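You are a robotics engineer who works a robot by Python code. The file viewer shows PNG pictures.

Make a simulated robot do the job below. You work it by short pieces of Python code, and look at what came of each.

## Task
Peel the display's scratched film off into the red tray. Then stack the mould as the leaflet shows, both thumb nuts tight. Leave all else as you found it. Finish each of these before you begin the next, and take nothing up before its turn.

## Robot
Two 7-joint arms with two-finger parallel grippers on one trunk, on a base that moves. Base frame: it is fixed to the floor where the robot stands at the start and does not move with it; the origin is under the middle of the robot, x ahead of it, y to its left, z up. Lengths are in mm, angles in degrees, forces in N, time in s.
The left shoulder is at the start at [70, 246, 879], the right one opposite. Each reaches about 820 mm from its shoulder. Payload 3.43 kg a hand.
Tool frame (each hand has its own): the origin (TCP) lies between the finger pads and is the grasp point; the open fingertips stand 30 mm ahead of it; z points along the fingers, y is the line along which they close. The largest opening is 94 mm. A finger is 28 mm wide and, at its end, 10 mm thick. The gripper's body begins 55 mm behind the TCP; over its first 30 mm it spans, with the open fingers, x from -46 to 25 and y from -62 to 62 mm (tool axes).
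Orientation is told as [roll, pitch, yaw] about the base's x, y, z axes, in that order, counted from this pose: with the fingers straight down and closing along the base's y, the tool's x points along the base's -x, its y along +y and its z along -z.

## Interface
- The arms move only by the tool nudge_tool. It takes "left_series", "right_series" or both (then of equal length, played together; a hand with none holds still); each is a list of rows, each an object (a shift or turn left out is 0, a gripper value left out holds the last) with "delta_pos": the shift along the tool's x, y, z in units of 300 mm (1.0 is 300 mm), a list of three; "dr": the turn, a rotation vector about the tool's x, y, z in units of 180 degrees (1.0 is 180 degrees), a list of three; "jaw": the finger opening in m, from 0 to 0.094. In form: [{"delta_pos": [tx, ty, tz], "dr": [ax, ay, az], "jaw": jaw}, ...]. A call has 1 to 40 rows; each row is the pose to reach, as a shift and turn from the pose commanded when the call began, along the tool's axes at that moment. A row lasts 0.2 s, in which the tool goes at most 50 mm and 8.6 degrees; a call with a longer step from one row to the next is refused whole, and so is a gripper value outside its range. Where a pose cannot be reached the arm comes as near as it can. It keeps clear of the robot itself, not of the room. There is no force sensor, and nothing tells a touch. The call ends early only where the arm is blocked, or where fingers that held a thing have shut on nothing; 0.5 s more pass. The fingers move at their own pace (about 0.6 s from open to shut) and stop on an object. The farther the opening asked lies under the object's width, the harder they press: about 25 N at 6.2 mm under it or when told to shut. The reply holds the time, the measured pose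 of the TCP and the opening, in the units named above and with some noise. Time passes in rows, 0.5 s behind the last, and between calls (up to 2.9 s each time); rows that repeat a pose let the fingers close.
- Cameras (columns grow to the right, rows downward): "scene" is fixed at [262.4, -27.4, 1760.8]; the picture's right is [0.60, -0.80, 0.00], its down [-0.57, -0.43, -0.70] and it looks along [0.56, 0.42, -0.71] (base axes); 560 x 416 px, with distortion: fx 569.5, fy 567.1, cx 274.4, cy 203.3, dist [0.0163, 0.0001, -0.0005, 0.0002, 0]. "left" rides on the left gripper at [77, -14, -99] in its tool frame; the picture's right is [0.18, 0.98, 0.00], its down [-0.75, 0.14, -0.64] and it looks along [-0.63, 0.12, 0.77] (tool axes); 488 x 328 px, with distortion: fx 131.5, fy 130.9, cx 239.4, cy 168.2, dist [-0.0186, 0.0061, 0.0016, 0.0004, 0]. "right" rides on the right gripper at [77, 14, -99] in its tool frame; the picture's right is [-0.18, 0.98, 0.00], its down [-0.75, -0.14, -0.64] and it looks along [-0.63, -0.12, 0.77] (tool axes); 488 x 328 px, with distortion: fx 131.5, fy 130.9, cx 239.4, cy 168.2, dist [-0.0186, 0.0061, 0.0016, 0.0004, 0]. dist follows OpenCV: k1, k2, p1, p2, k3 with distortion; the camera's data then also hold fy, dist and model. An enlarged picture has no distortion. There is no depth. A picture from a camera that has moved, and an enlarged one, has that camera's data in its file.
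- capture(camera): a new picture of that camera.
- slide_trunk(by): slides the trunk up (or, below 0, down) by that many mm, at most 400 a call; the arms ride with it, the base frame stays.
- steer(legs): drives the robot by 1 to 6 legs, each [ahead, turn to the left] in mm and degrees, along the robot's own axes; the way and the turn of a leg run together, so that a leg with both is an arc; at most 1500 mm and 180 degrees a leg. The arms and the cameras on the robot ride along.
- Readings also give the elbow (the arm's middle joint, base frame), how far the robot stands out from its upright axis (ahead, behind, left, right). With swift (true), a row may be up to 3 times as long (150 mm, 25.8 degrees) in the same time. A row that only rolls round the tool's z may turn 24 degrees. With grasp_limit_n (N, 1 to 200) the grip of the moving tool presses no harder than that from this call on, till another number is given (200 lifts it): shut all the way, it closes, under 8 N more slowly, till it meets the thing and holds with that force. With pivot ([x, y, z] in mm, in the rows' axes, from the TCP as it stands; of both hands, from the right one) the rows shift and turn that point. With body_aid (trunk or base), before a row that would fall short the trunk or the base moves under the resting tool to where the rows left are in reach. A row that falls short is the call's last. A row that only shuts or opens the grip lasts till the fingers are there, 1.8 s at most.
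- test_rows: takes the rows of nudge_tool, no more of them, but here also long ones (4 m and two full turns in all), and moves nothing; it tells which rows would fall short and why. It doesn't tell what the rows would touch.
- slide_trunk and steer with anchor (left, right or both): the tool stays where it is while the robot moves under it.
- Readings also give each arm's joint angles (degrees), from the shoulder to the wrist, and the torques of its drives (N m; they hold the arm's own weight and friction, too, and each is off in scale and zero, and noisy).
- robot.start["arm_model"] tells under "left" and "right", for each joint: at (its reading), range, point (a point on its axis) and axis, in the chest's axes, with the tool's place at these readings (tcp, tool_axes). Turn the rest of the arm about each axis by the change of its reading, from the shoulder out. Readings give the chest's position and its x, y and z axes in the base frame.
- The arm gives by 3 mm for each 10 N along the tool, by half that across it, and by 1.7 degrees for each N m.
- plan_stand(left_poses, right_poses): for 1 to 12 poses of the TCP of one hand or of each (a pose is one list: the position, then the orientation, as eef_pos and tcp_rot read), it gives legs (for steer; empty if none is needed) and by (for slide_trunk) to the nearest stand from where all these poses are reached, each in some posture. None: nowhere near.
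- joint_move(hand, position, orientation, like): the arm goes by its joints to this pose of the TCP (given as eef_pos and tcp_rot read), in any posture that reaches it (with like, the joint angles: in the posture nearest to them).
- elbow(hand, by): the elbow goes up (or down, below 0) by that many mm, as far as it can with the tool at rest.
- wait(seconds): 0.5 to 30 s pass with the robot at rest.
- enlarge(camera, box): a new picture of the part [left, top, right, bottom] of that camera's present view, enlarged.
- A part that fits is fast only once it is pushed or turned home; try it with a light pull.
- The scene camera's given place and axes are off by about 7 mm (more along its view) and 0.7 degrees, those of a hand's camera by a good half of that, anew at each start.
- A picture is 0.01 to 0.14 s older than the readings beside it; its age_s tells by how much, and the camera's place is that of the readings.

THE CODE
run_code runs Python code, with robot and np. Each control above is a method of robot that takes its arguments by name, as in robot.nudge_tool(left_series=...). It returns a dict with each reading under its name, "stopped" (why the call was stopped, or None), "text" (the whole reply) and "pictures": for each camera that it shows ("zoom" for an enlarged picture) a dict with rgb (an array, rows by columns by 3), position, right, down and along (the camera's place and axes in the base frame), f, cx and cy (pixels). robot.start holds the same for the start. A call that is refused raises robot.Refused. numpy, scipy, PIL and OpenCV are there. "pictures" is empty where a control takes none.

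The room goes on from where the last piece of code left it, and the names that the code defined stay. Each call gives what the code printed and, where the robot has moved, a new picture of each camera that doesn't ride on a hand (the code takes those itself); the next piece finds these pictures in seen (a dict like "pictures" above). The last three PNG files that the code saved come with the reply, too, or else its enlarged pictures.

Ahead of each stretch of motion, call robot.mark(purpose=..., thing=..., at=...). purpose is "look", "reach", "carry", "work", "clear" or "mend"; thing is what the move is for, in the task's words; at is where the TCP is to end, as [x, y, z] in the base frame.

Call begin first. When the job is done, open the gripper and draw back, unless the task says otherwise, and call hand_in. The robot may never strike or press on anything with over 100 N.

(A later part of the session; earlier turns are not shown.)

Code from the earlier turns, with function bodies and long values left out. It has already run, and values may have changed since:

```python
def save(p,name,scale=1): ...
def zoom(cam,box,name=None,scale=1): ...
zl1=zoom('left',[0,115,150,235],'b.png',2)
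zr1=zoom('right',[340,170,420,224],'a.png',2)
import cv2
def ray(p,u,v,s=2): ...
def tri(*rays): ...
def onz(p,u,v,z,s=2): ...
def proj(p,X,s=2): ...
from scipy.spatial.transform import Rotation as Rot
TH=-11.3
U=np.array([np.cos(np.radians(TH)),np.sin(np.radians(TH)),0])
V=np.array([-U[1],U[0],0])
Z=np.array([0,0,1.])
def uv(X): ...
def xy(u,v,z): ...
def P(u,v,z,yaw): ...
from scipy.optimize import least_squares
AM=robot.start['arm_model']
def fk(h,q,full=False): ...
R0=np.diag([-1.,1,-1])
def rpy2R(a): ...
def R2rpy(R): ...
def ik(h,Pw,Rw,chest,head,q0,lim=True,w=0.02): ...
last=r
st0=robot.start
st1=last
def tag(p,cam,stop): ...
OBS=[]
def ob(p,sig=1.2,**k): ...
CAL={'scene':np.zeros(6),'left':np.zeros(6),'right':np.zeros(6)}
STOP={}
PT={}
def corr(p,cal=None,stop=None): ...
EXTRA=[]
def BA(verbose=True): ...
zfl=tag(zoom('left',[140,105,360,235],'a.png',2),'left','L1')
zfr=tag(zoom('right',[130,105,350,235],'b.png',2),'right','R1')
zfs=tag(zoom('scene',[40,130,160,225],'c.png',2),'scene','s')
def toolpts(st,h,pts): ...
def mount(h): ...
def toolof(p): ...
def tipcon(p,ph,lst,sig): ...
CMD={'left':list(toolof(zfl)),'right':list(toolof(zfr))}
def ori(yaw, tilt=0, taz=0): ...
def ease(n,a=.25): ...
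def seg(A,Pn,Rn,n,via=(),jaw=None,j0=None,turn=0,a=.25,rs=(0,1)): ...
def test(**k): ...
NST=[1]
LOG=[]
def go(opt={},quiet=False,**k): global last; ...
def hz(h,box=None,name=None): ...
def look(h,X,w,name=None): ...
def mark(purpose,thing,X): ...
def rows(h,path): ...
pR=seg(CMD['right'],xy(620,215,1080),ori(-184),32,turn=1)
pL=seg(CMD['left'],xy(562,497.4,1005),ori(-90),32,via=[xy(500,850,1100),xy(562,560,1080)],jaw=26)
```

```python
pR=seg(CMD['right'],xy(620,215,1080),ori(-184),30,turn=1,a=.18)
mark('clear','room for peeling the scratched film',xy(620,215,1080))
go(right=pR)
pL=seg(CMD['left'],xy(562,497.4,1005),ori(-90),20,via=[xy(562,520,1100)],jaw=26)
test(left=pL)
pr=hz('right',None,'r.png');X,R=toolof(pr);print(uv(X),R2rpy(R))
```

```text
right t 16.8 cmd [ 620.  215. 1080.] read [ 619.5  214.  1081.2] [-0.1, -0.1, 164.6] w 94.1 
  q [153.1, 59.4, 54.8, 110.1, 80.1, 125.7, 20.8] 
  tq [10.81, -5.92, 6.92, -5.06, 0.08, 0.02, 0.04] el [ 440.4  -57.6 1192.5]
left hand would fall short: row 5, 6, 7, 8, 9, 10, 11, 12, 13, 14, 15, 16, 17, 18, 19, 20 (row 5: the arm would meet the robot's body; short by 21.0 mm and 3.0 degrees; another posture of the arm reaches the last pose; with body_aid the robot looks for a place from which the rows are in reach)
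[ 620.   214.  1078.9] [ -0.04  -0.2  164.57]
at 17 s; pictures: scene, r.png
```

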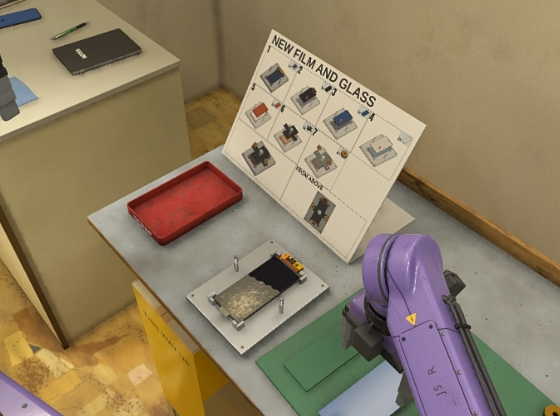

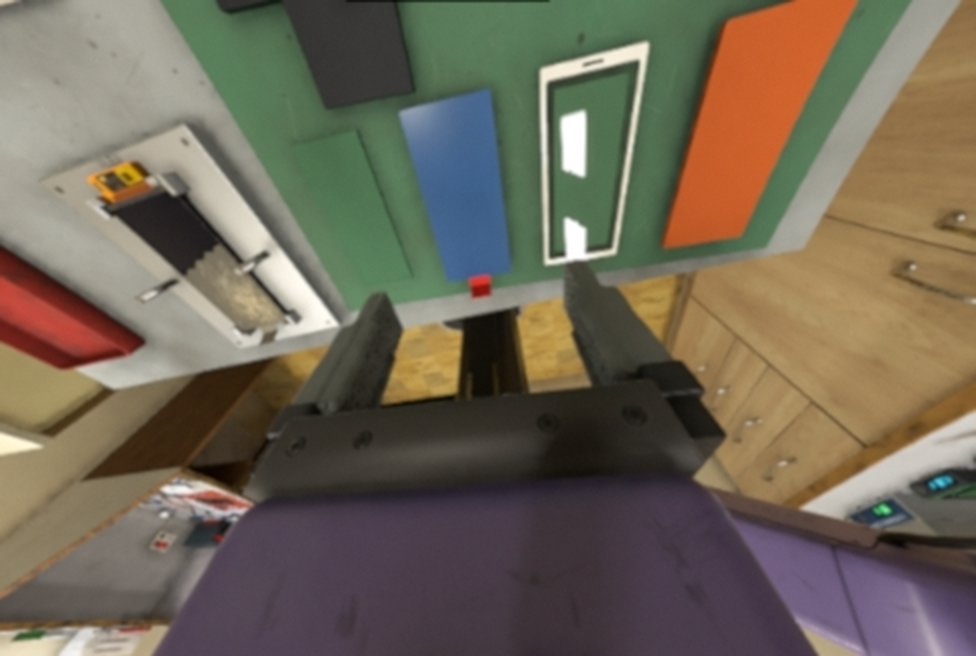

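```python
zr6=hz('right',[10,55,190,180],'a.png')
zr7=hz('right',[160,15,360,152],'b.png')
zr8=hz('right',[290,0,480,130],'c.png')
ch=np.array(last['chest position']);hd=5.25
for q0 in ([130,20,-50,100,50,-110,-90],[110,30,-80,100,40,-120,-90],[150,10,-30,100,60,-90,-80]):
    q=q0
    for t in [(562,497,1005,-90),(562,497,958,-90),(690,497,1050,-90),(600,768,1000,-90)]:
        q,e,el=ik('left',xy(*t[:3]),ori(t[3]),ch,hd,q);print('L',t,q.round(),round(e,1),uv(el))
```

```text
L (562, 497, 1005, -90) [170. -20.  23.  98.  37. -77. -64.] 0.0 [ 247.5  527.3 1308.4]
L (562, 497, 958, -90) [167. -23.  23. 101.  36. -69. -68.] 0.0 [ 263.2  520.6 1299.3]
L (690, 497, 1050, -90) [ 141.  -22.   16.   51.   39. -103.  -49.] 0.0 [ 359.1  554.2 1238.4]
L (600, 768, 1000, -90) [152.   3.  -0.  85.  20. -79. -85.] 0.0 [ 295.2  671.7 1292.5]
L (562, 497, 1005, -90) [170. -20.  23.  98.  37. -77. -64.] 0.0 [ 247.5  527.3 1308.4]
L (562, 497, 958, -90) [167. -23.  23. 101.  36. -69. -68.] 0.0 [ 263.2  520.6 1299.3]
L (690, 497, 1050, -90) [ 141.  -22.   16.   51.   39. -103.  -49.] 0.0 [ 359.1  554.2 1238.4]
L (600, 768, 1000, -90) [152.   3.  -0.  85.  20. -79. -85.] 0.0 [ 295.2  671.7 1292.5]
L (562, 497, 1005, -90) [170. -20.  23.  98.  37. -77. -64.] 0.0 [ 247.5  527.3 1308.4]
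L (562, 497, 958, -90) [167. -23.  23. 101.  36. -69. -68.] 0.0 [ 263.2  520.6 1299.3]
L (690, 497, 1050, -90) [ 141.  -22.   16.   51.   39. -103.  -49.] 0.0 [ 359.1  554.2 1238.4]
L (600, 768, 1000, -90) [152.   3.  -0.  85.  20. -79. -85.] 0.0 [ 295.2  671.7 1292.5]
at 17 s; pictures: a.png, b.png, c.png
```

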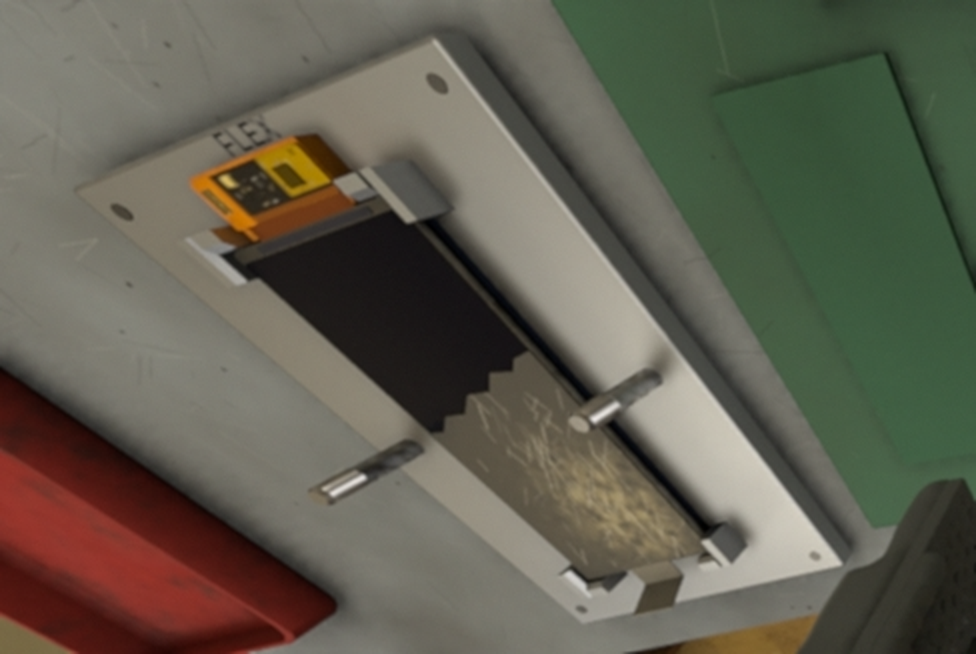

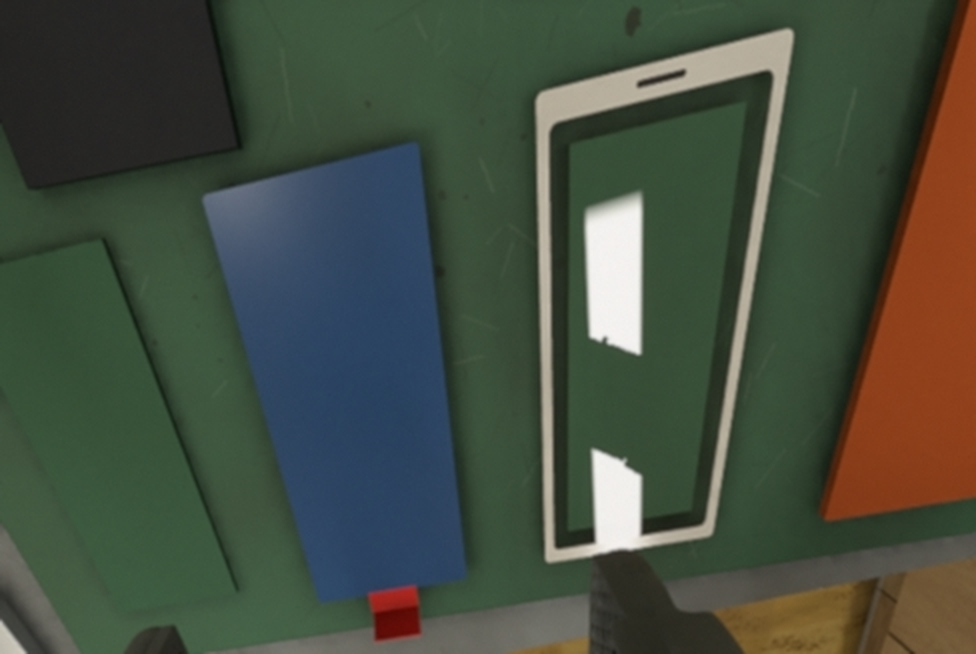

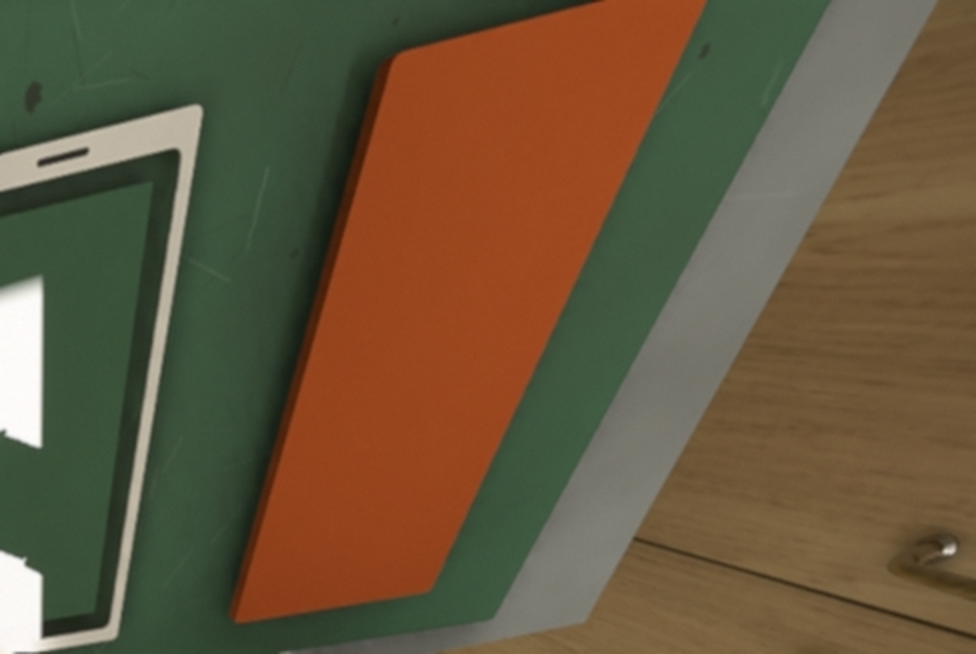

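```python
import inspect
ob(zr6,NL=(581,609),NR=(814,556),FR=(437,83.5),FL=(122,212),sL=(320,496),sR=(580,424),tL=(433,433),tR=(528,351),tabL=(633,614),tabR=(674,606),tbR=(683,576),trR=(671,561),trL=(632,569),sp1=(809,607),sp2=(793,607))
ob(zr7,2,bFL=(202,195),bFR=(418,141),bNR=(466,578),bNL=(320,603),gFL=(535,93),gFR=(795,27),gNR=(713,536),gNL=(546,563))
ob(zr8,2,pFL=(397,52),pNL=(236,623),pNR=(431,591))
def BA(verbose=True):
    from collections import defaultdict
    byp=defaultdict(list)
    for o in OBS: byp[o[1]].append(o)
    names=[n for n in byp if len({o[0]['stop'] for o in byp[n]})>1]
    obs=[o for o in OBS if o[1] in names]
    stops=sorted({o[0]['stop'] for o in obs}-{'s'}); cams=['scene','left','right']
    pics={id(o[0]):o[0] for o in obs}
    x0=np.r_[np.concatenate([CAL[c] for c in cams]),np.concatenate([STOP.get(s,np.zeros(6)) for s in stops]),np.concatenate([PT[n] if n in PT else tri(*[ray(corr(o[0]),*o[2]) for o in byp[n]])[0] for n in names]),PT.get('tip',[14,47,30.])]
    names=names+['tip']
    def un(x):
        cal={c:x[6*i:6*i+6] for i,c in enumerate(cams)};k=18
        st={s:x[k+6*i:k+6*i+6] for i,s in enumerate(stops)};k+=6*len(stops)
        return cal,st,{n:x[k+3*i:k+3*i+3] for i,n in enumerate(names)}
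    def f(x):
        cal,st,pt=un(x); cp={i:corr(p,cal,st) for i,p in pics.items()}
        r=[(proj(cp[id(p)],pt[n])-a)/s for p,n,a,s in obs]
        r.append(cal['scene']/[4,4,7,.4,.4,.4]);r+= [cal[c]/[2.2,2.2,3.5,.35,.35,.35] for c in cams[1:]]
        r+=[st[s]/[.8,.8,.8,.08,.08,.08] for s in stops]
        zz=np.array([pt[n][2] for n in('NL','NR','FL','FR')]); r.append((zz-zz.mean())/.1); r.append([(pt['sL'][2]-pt['sR'][2])/.1])
        r.append((pt['tip']-[14,47,30])/[1,1,4])
        for e in EXTRA: r.append(e(cal,st,pt))
        return np.concatenate(r)
    s=least_squares(f,x0,loss='soft_l1',f_scale=2)
    cal,st,pt=un(s.x);CAL.update(cal);STOP.update(st);PT.update(pt)
    sd=un(np.sqrt(np.diag(np.linalg.inv(s.jac.T@s.jac))))
    if verbose:
        for c in cams: print(c,cal[c],sd[0][c])
        for k in stops: print(k,st[k])
        print('tip',pt['tip'],sd[2]['tip'])
        for n in names[:-1]:
            if verbose is True or n in verbose: print(n,uv(pt[n]),sd[2][n])
    e=np.linalg.norm(s.fun[:2*len(obs)].reshape(-1,2),axis=1);print('rms',np.sqrt((e**2).mean()),[(o[0]['stop'],o[1],round(x,1)) for o,x in zip(obs,e) if x>2.2])
def truetool(ph,stp=None):
    stp=STOP if stp is None else stp
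    corr(ph); c=stp.get(ph['stop'],np.zeros(6)); t,Mn=mount(ph['cam'])
    R=ph['M']@cv2.Rodrigues(np.radians(c[3:]))[0]@Mn.T; return ph['position']+ph['M']@c[:3]-R@t,R
def tipcon(p,ph,lst,sig,w=94):
    px=np.array([b for a,b in lst],float)
    def e(cal,stp,pt):
        X,R=truetool(ph,stp); t=pt['tip']-[0,47-w/2,0]
        c=corr(p,cal,stp); return ((np.array([proj(c,X+R@(np.sign(a)*t)) for a,b in lst])-px)/sig).ravel()
    return e
EXTRA[:]=[tipcon(zfr,zfr,[((14,-47,30),(279,223)),((-14,-47,30),(319,303)),((14,47,30),(673,156)),((-14,47,30),(672,256))],2.5),
 tipcon(zfl,zfl,[((14,-47,30),(257,160)),((-14,-47,30),(257,256)),((14,47,30),(652,224)),((-14,47,30),(612,306))],2.5),
 tipcon(zfs,zfr,[((14,47,30),(723,745)),((-14,47,30),(843,637))],5)]
BA()
rng=np.random.default_rng(0);sol=[]
for i in range(60):
    rg=np.array(AM['left']['range']);q,e,el=ik('left',xy(562,497,1005),ori(-90),ch,hd,rng.uniform(rg[:,0],rg[:,1]),w=1e-5)
    if e<.5 and q[5]<0: sol.append((q.round(),uv(el)))
for s in sorted(sol,key=lambda s:s[0][2]): print(*s)
```

```text
scene [-0.06 -0.34 -4.1   0.14  0.1  -0.11] [2.18 2.09 1.99 0.11 0.13 0.09]
left [-2.46 -1.18  0.66 -0.48 -0.    0.47] [0.44 1.2  1.61 0.14 0.11 0.1 ]
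right [ 2.25 -0.63  0.06 -0.5  -0.12 -0.36] [0.39 1.18 1.5  0.09 0.09 0.09]
L0 [ 0.32 -0.54 -0.52  0.01 -0.02 -0.  ]
L1 [ 0.56  0.1   0.39 -0.02  0.05  0.03]
R0 [ 0.4   0.81 -0.08 -0.1   0.01  0.  ]
R1 [-1.09 -0.76  1.37  0.09  0.03  0.  ]
R2 [ 0.13  0.52 -0.75 -0.03 -0.07 -0.02]
tip [13.47 47.95 26.29] [0.25 0.42 1.84]
NL [551.  565.8 919.1] [0.77 0.61 1.93]
NR [551.3 426.  919.1] [0.68 0.57 1.93]
FR [740.7 426.4 919.1] [0.82 0.73 1.93]
FL [740.6 566.1 919.1] [0.93 0.8  1.93]
sL [645.8 557.9 959.1] [0.81 0.67 1.92]
sR [645.9 434.3 959.1] [0.72 0.63 1.92]
sp1 [513.1 463.3 905. ] [0.69 0.54 1.92]
sp2 [515.6 472.5 905. ] [0.69 0.55 1.92]
tL [650.9 530.5 928.8] [0.81 0.69 1.96]
tR [668.3 461.8 928.8] [0.78 0.66 1.96]
tabL [556.6 507.  945.8] [0.75 0.59 1.92]
tabR [556.9 484.9 945.4] [0.73 0.58 1.92]
tbR [562.2 484.7 929.4] [0.74 0.58 1.93]
trR [571.8 484.7 929.4] [0.75 0.62 2.  ]
trL [571.9 506.8 929.3] [0.73 0.59 1.94]
gNR [556.5  85.8 919.3] [0.89 0.96 2.03]
gNL [560.9 156.7 919.3] [0.84 0.82 2.  ]
gFL [709.7 145.9 919.1] [0.88 0.9  2.16]
gFR [704.6  75.1 920.1] [0.92 1.11 2.25]
bNR [562.7 192.8 918.7] [0.84 0.8  2.01]
bNL [567.3 261.9 918.7] [0.79 0.69 2.  ]
bFL [714.2 251.2 918. ] [0.85 0.83 2.13]
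bFR [708.8 182.2 919.1] [0.86 0.86 2.14]
n1 [829.3  24.  928.1] [1.41 1.37 2.32]
n2 [802.2 -49.8 925.4] [3.09 4.98 3.32]
pFL [701.1  30.7 923.7] [0.96 1.26 2.27]
h2 [787.3 201.1 918.3] [1.33 1.1  2.3 ]
pNL [552.5  41.7 923.3] [0.93 1.   2.06]
pNR [548.7 -27.3 924.5] [1.1  1.44 2.34]
h1 [801.3 324.7 918.9] [1.23 1.12 2.22]
rms 0.8124801063181647 []
[159.  -2.  37.  98.   9. -77. -44.] [ 273.5  623.5 1311. ]
[158.  -0.  39.  98.   7. -77. -42.] [ 276.5  632.  1309. ]
[155.   3.  42.  98.   2. -78. -37.] [ 283.2  649.3 1303.7]
[154.   4.  43.  98.   1. -79. -36.] [ 285.   653.6 1302. ]
[153.   5.  44.  98.  -1. -80. -34.] [ 288.2  661.3 1298.9]
[137.  17.  62.  98. -18. -92. -15.] [ 323.7  727.1 1249.9]
[133.  19.  67.  98. -22. -96. -10.] [ 333.1  739.7 1232.9]
[ 129.   20.   71.   98.  -24. -100.   -7.] [ 340.2  747.9 1219.2]
[ 122.   22.   78.   98.  -27. -106.   -1.] [ 351.7  758.8 1194.9]
[ 122.   22.   79.   98.  -27. -106.   -0.] [ 352.5  759.4 1193.2]
[ 117.   23.   84.   98.  -28. -112.    4.] [ 361.   765.1 1173.4]
[ 110.   23.   92.   98.  -30. -119.   10.] [ 371.7  769.3 1146.1]
[ 107.   23.   95.   98.  -30. -123.   13.] [ 375.8  769.9 1134.8]
[ 106.   23.   96.   98.  -30. -124.   14.] [ 377.7  769.9 1129.3]
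[ 101.   22.  102.   98.  -30. -131.   20.] [ 385.   768.5 1107.3]
[  98.   21.  104.   98.  -30. -134.   22.] [ 387.9  767.2 1097.8]
[  89.   18.  115.   98.  -24. -152.   37.] [ 399.1  756.2 1057. ]
[  87.   17.  117.   98.  -22. -157.   41.] [ 401.3  752.4 1047.6]
at 17 s; pictures: none, as the robot has not moved
```

```python
Rt=ori(-90,19,0); zd=Rt[:,2]; print(uv(zd*100))
Gt=xy(562.2,495.9,929.4)-zd*(26.3+3)
pre=Gt-zd*55
q,e,el=ik('left',pre,Rt,ch,hd,[130,20,68,105,-22,-110,-10]);print(q,e,uv(el))
mark('reach',"the scratched film's tab",Gt)
r=robot.joint_move(hand='left',position=[float(x) for x in pre],orientation=[float(x) for x in R2rpy(Rt)],like=[float(x) for x in q]); last=r;NST[0]+=1
CMD['left']=[pre.copy(),Rt.copy()]
print(r['text'],pre,R2rpy(Rt))
pl=hz('left',None,'l.png')
zl5=look('left',xy(610,497,930),190,'a.png')
```

```text
[ 32.6   0.  -94.6]
[132.43  29.72  75.23 117.92 -46.31 -87.09   3.28] 0.006371420332352139 [ 304.6  784.4 1223.5]
time: 20.2
left_eef_pos: [621.0, 381.2, 1009.0]
left_tcp_rot: [19.0, -0.2, -101.4]
left_gripper_width: 94.0
left_joint angles: [130.8, 30.2, 76.9, 118.0, -46.7, -88.7, 4.3]
left_joint torques: [13.07, 1.84, 9.19, -4.43, -0.31, -0.05, 0.03]
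left_elbow: [455.5, 712.7, 1214.6]
right_eef_pos: [649.4, 88.0, 1081.0]
right_tcp_rot: [-0.1, -0.1, 164.6]
right_gripper_width: 94.1
right_joint angles: [153.1, 59.4, 54.8, 110.1, 80.1, 125.7, 20.8]
right_joint torques: [11.35, -6.43, 7.27, -5.06, 0.13, -0.02, 0.1]
right_elbow: [426.2, -145.8, 1189.9]
trunk travel left (down, up): [-629.0, 211.0]
robot x, y, heading: [216.0, 319.8, 5.3]
stands out: [505.0, 272.0, 432.0, 561.0]
chest position: [215.8, 321.1, 1049.5]
chest axes: [[0.9958, 0.0916, -0.0001], [-0.0916, 0.9958, 0.0002], [0.0001, -0.0002, 1.0]] [ 621.56  381.5  1009.11] [  19.     0.  -101.3]
at 20 s; pictures: scene, l.png, a.png
```

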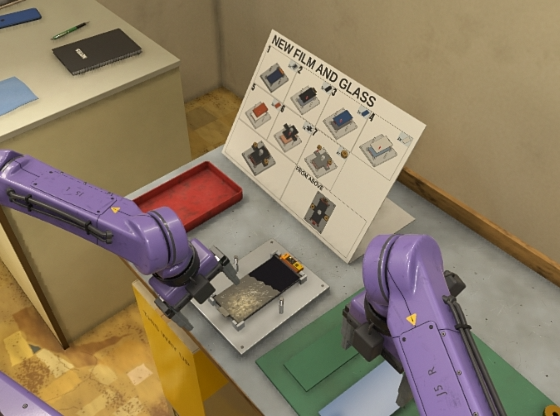

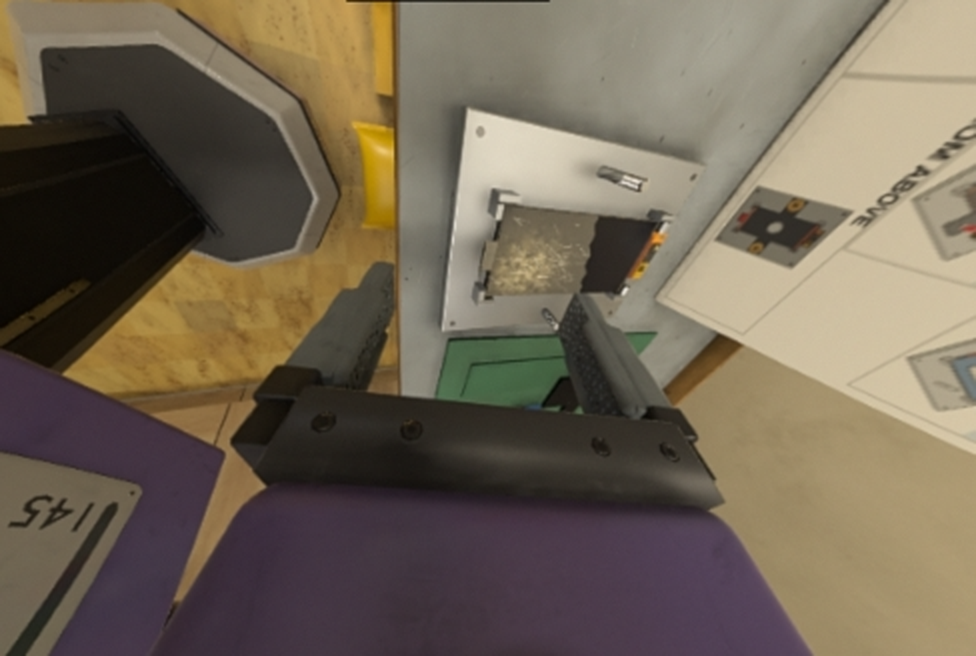

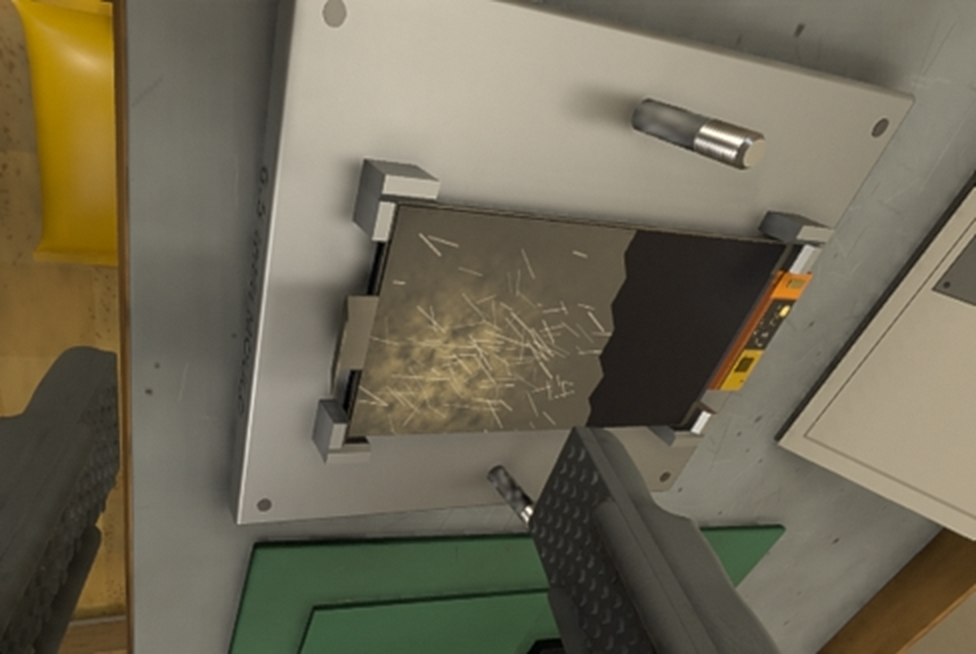

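```python
ob(zl5,NL=(335,12),NR=(264.5,505),FL=(880,127.5),FR=(665,477),sL=(754,153),sp1=(149,391),sp2=(157,366),tL=(637,230),trL=(380,295),trR=(363,369),tabR=(332,392))
BA(['NL','NR','FL','FR','sL','sR','tabL','tabR','tbR','trR','trL','sp1'])
X,R=truetool(zl5);print(uv(X),uv(CMD['left'][0]),R2rpy(R))
for n in('tabL','tabR','tbR'): print(n,R.T@(PT[n]-X))
zs5=hz('scene',[150,240,290,345],'a.png')
t=PT['tip'];print([proj(corr(zs5),X+R@(t*[a,b,1])).round() for b in(-1,1) for a in(1,-1)])
```

```text
scene [-0.25  0.2  -3.57  0.13  0.1  -0.12] [2.15 2.03 1.93 0.11 0.13 0.09]
left [-2.17 -1.85  2.08 -0.43 -0.06  0.4 ] [0.41 1.11 1.42 0.12 0.1  0.09]
right [ 2.19 -1.25  0.85 -0.51 -0.11 -0.38] [0.39 1.09 1.38 0.09 0.09 0.09]
L0 [ 0.38 -0.39 -0.83 -0.   -0.03  0.03]
L1 [ 0.56 -0.1   0.22 -0.02  0.05  0.05]
L3 [ 0.61 -0.47  0.75  0.02  0.03 -0.06]
R0 [ 0.49  0.78 -0.28 -0.1   0.01  0.  ]
R1 [-1.09 -0.91  1.07  0.1   0.03  0.01]
R2 [ 0.15  0.83 -0.75 -0.04 -0.07 -0.02]
tip [13.45 47.86 27.28] [0.24 0.39 1.67]
NL [550.5 565.6 918.5] [0.65 0.55 1.72]
NR [550.9 426.  918.5] [0.58 0.53 1.72]
FR [740.3 426.3 918.5] [0.74 0.7  1.72]
FL [740.1 565.9 918.5] [0.82 0.74 1.72]
sL [645.4 557.7 958.5] [0.71 0.62 1.71]
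sR [645.5 434.2 958.6] [0.64 0.59 1.71]
sp1 [512.7 463.3 904.3] [0.58 0.49 1.72]
tabL [556.2 507.  945. ] [0.65 0.54 1.72]
tabR [556.5 485.1 944.4] [0.62 0.52 1.71]
tbR [561.8 484.7 928.6] [0.64 0.54 1.72]
trR [571.5 484.6 928.9] [0.62 0.54 1.74]
trL [571.6 506.8 928.6] [0.62 0.54 1.73]
rms 0.8672215732607909 [('R0', 'tabR', np.float64(2.5)), ('R0', 'sL', np.float64(2.2)), ('L3', 'tabR', np.float64(2.2))]
[ 534.   495.1 1009.3] [ 534.8  495.9 1009.1] [  18.98   -0.24 -101.35]
tabL [12.23  0.1  67.98]
tabR [-9.68  0.2  68.72]
tbR [-9.99  0.06 85.33]
[array([276., 608.]), array([352., 691.]), array([609., 285.]), array([688., 362.])]
at 20 s; pictures: a.png
```

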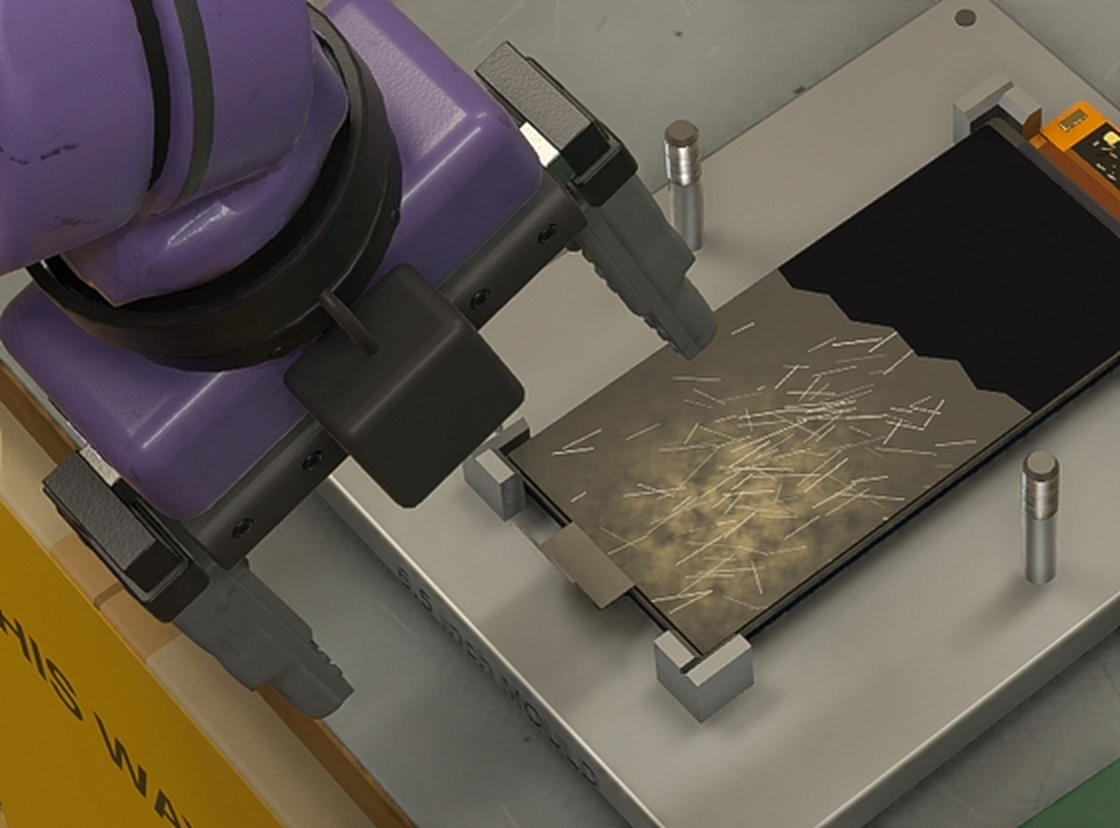

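```python
Gt=CMD['left'][0]+zd*54.5+Rt[:,0]*0.8
mark('reach',"the scratched film's tab",Gt)
p=seg(CMD['left'],Gt,Rt,7,jaw=18,a=.4)
p+=[(Gt,Rt,18),(Gt,Rt,0)]
go(left=p)
zs6=hz('scene',[185,255,305,345],'a.png')
zl6=look('left',xy(590,497,930),170,'b.png')
zr9=look('right',xy(600,497,935),90,'c.png')
```

```text
left t 22.5 cmd [552.5 496.7 957.6] read [552.3 496.  957. ] [19.0, -0.2, -101.4] w 0.1 
  q [124.7, 28.5, 73.4, 118.0, -56.6, -83.3, 4.5] 
  tq [14.3, 1.68, 9.47, -3.63, -0.2, -0.06, 0.05] el [ 328.2  785.4 1195. ]
at 23 s; pictures: scene, a.png, b.png, c.png
```

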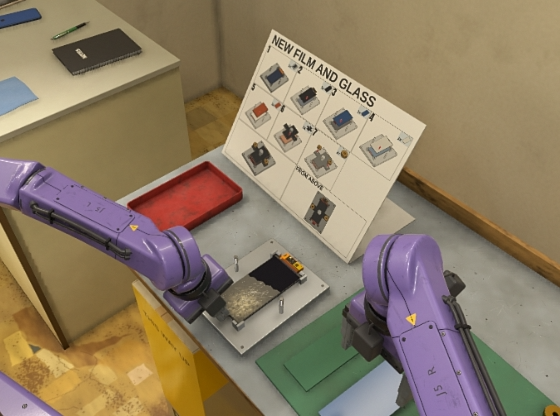

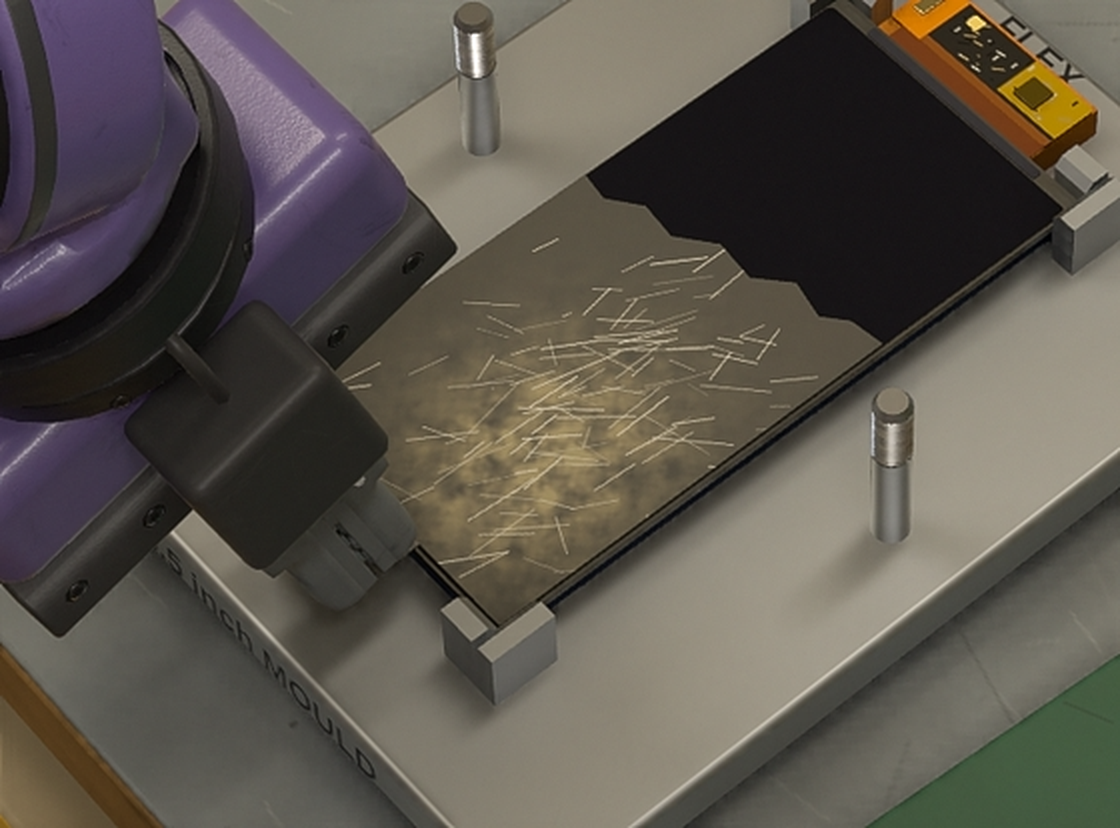

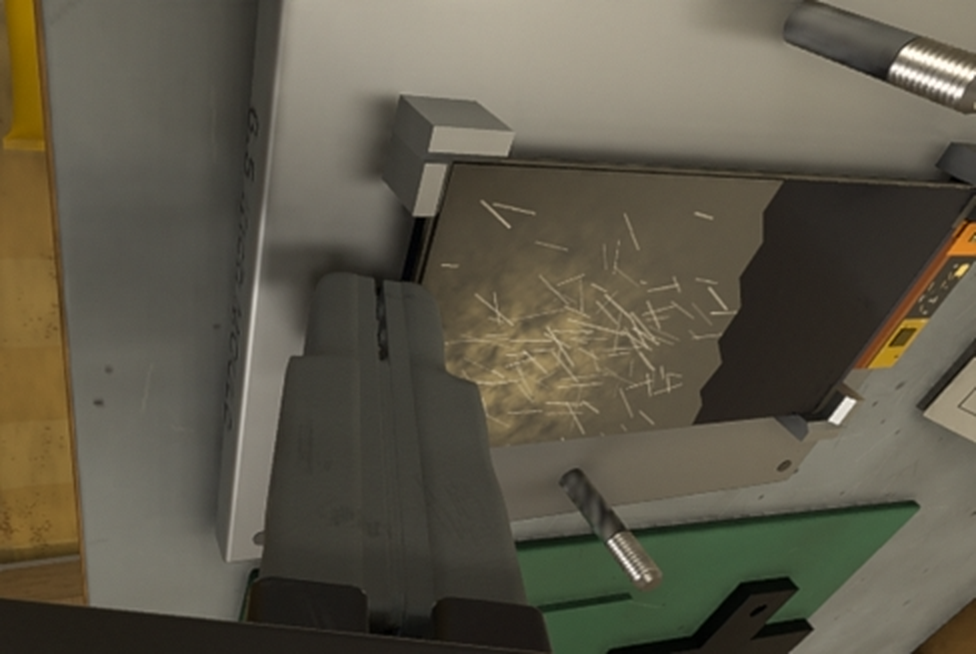

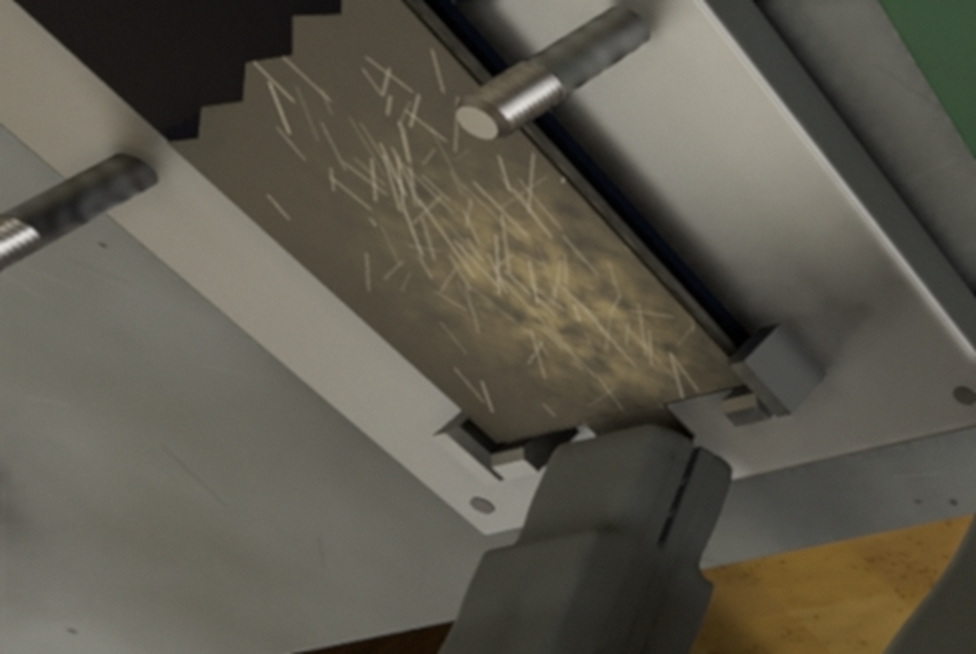

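```python
T0=Gt+zd*30
def peelpose(du,dz,tilt):
    R=ori(-90,tilt,0); return (T0+du*U+dz*Z-R[:,2]*30,R,0)
p=[peelpose(7*s**1.4,15*s,19-8*s) for s in ease(6)]
mark('work',"peel the scratched film",p[-1][0])
go(left=p)
zs6b=hz('scene',[185,255,305,345],'a.png')
zl6b=look('left',xy(590,497,930),170,'b.png')
zr9b=look('right',xy(600,497,935),90,'c.png')
```

```text
left t 24.2 cmd [563.5 496.7 973.7] read [560.  497.5 974.3] [10.4, -0.2, -101.4] w 0.1 
  q [124.7, 25.0, 74.0, 108.5, -42.6, -90.2, -1.6] 
  tq [16.94, 2.67, 9.94, -6.48, -1.55, -0.06, 0.02] el [ 341.8  771.4 1199.2]
at 24 s; pictures: scene, a.png, b.png, c.png
```

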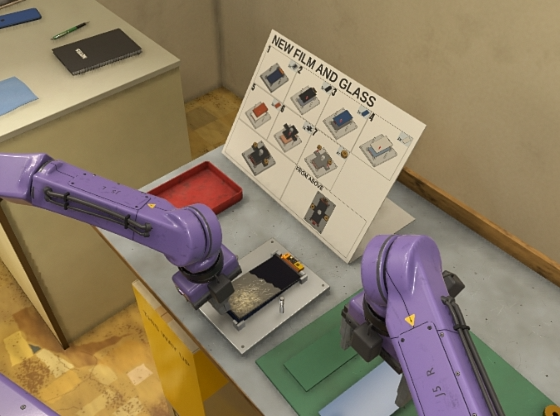

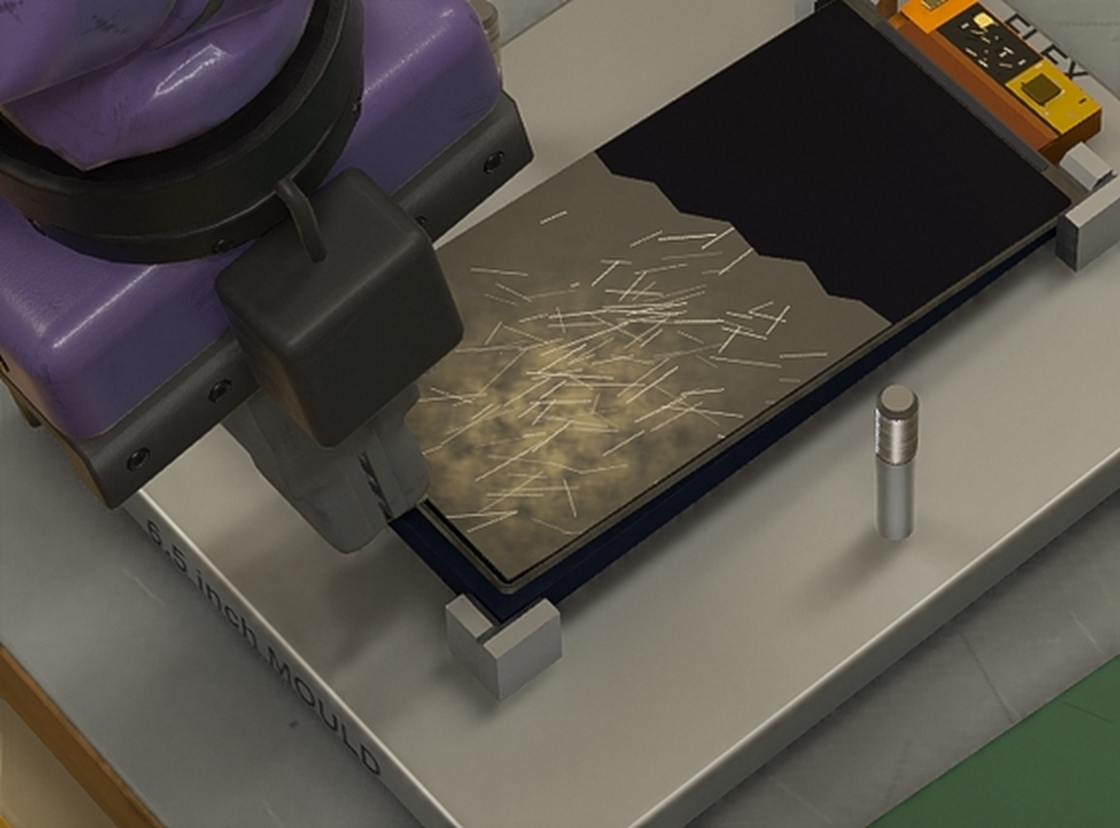

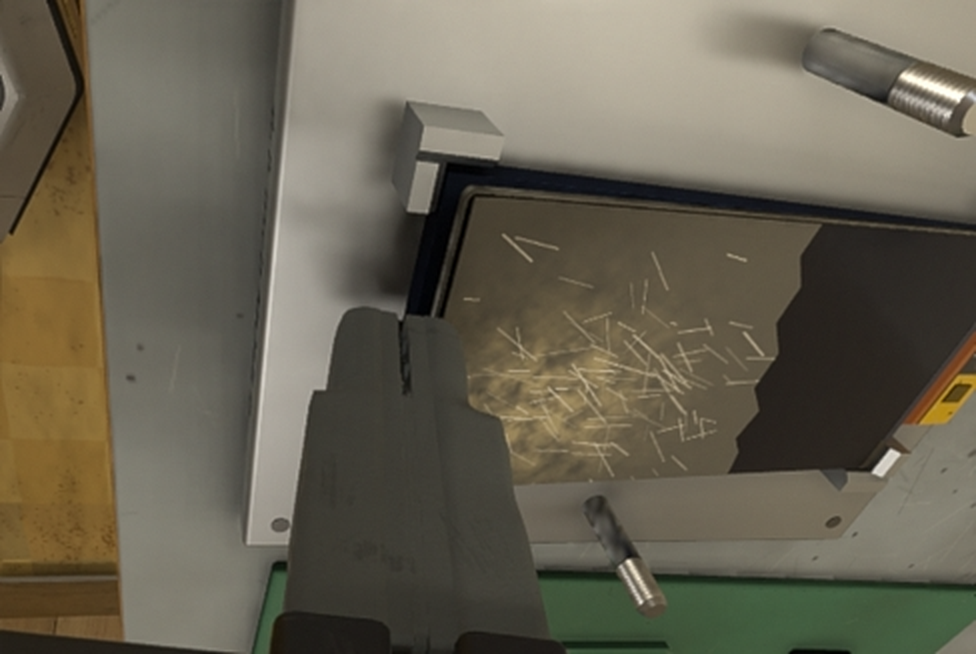

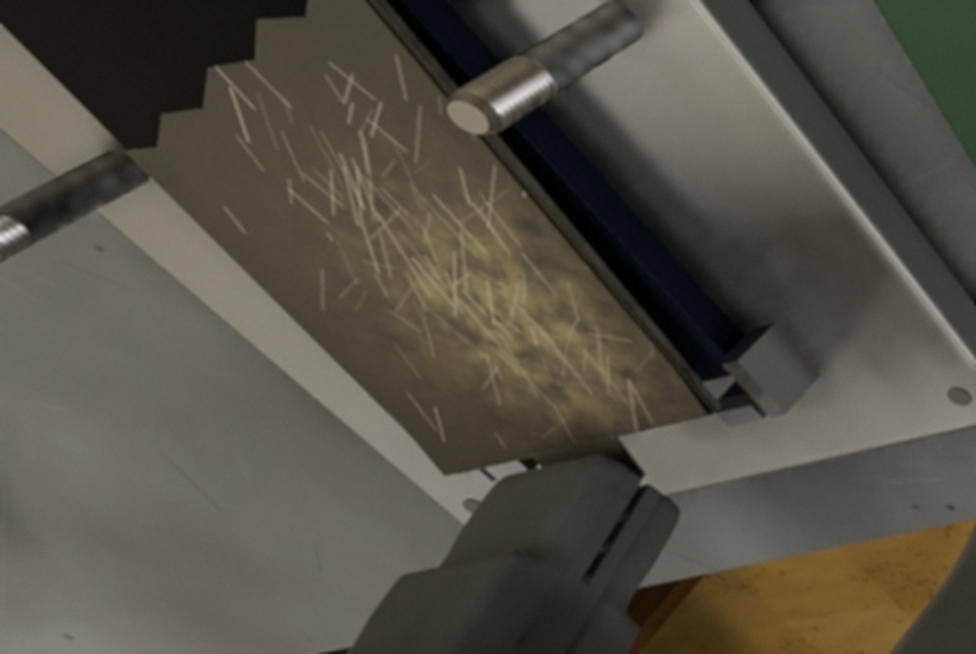

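```python
c6=corr(zs6);c6b=corr(zs6b)
print('shift',uv(onz(c6b,897,398,958.5))-uv(onz(c6,893,401,958.5)),uv(onz(c6b,501,699,918.5))-uv(onz(c6,496,704,918.5)))
print('far right bracket foot',uv(onz(c6b,1076,272,918.5)),'near right foot',uv(onz(c6b,501,699,918.5)),uv(onz(c6b,562,655,918.5)))
def height(c,foot,top,z0=918.5):
    F=onz(c,*foot,z0);o,d=ray(c,*top);t=((F-o)[:2]@d[:2])/(d[:2]@d[:2]);return (o+t*d)[2]
print('bracket top',height(c6b,(1076,272),(1078,226)),height(c6b,(501,699),(498,653)))
p=[peelpose(1+6*s**2,0.2+14.8*s,19-8*s) for s in 1-ease(6)]
mark('mend',"the display, back into the mould",p[-1][0])
go(left=p)
zs6c=hz('scene',[185,255,305,345],'a.png')
zl6c=look('left',xy(590,497,930),170,'b.png')
zr9c=look('right',xy(650,497,935),170,'c.png')
```

```text
shift [1. 0. 0.] [1.3 0.1 0. ]
far right bracket foot [713.  453.6 918.5] near right foot [565.7 453.7 918.5] [580.2 453.6 918.5]
bracket top 933.5453421072351 934.2026063160723
left t 25.8 cmd [553.5 496.7 957.8] read [554.2 496.3 957.7] [18.9, 0.2, -101.3] w 0.1 
  q [124.9, 28.0, 73.3, 117.5, -56.3, -83.5, 4.4] 
  tq [15.08, 1.9, 9.54, -3.75, -0.27, 0.01, 0.06] el [ 328.9  785.1 1194.2]
at 26 s; pictures: scene, a.png, b.png, c.png
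```

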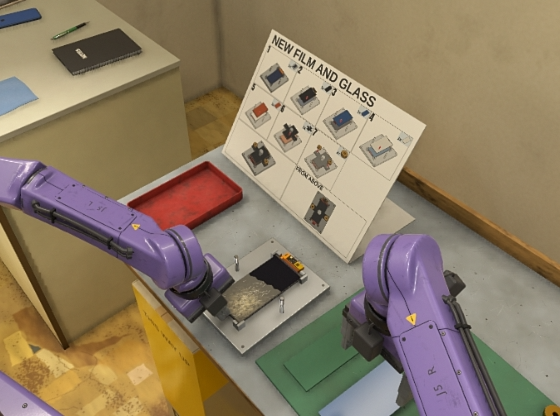

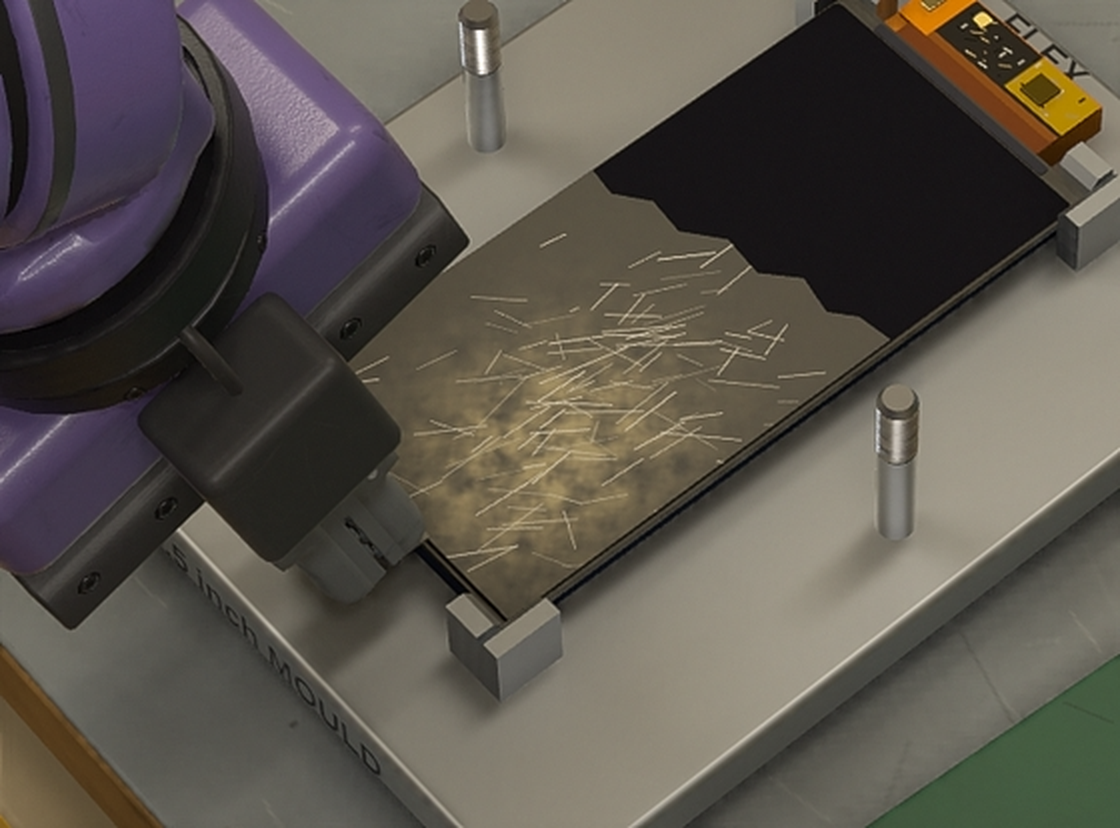

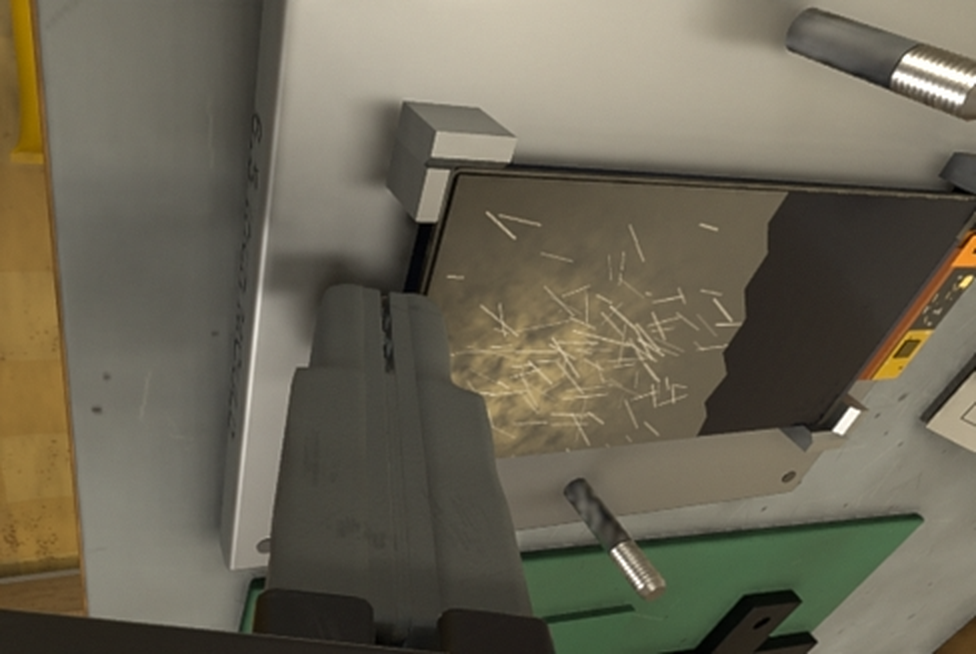

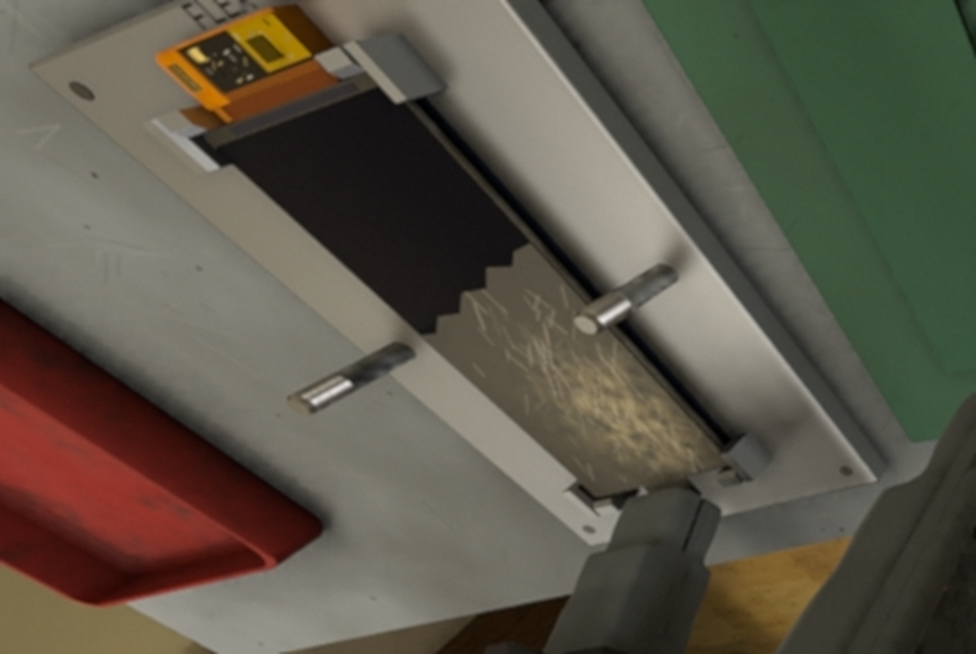

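```python
Rp=ori(-180,55,90); Hp=xy(690,489-15.3,950.2)
p=seg(CMD['right'],Hp+6*Z,Rp,15,via=[xy(690,440,1050),xy(690,473,990)],jaw=0,rs=(0,.85))
r=test(right=p)
if 'every row' in r['text']:
    mark('reach','the display, to hold it down',Hp)
    go(right=p); rfree=last
    hz('scene',[200,220,360,340],'a.png')
    look('left',xy(690,480,940),120,'b.png')
    look('right',xy(690,480,935),200,'c.png')
```

```text
every row is in reach
right t 29.2 cmd [690.  473.7 956.2] read [690.3 473.7 956.5] [-54.8, -0.1, 168.9] w 0.0 
  q [98.3, 48.2, 82.7, 101.7, 111.4, 44.3, 43.9] 
  tq [16.74, -1.01, 9.87, -1.75, 0.36, -0.47, 0.1] el [ 548.7   18.4 1076.4]
at 29 s; pictures: scene, a.png, b.png, c.png
```

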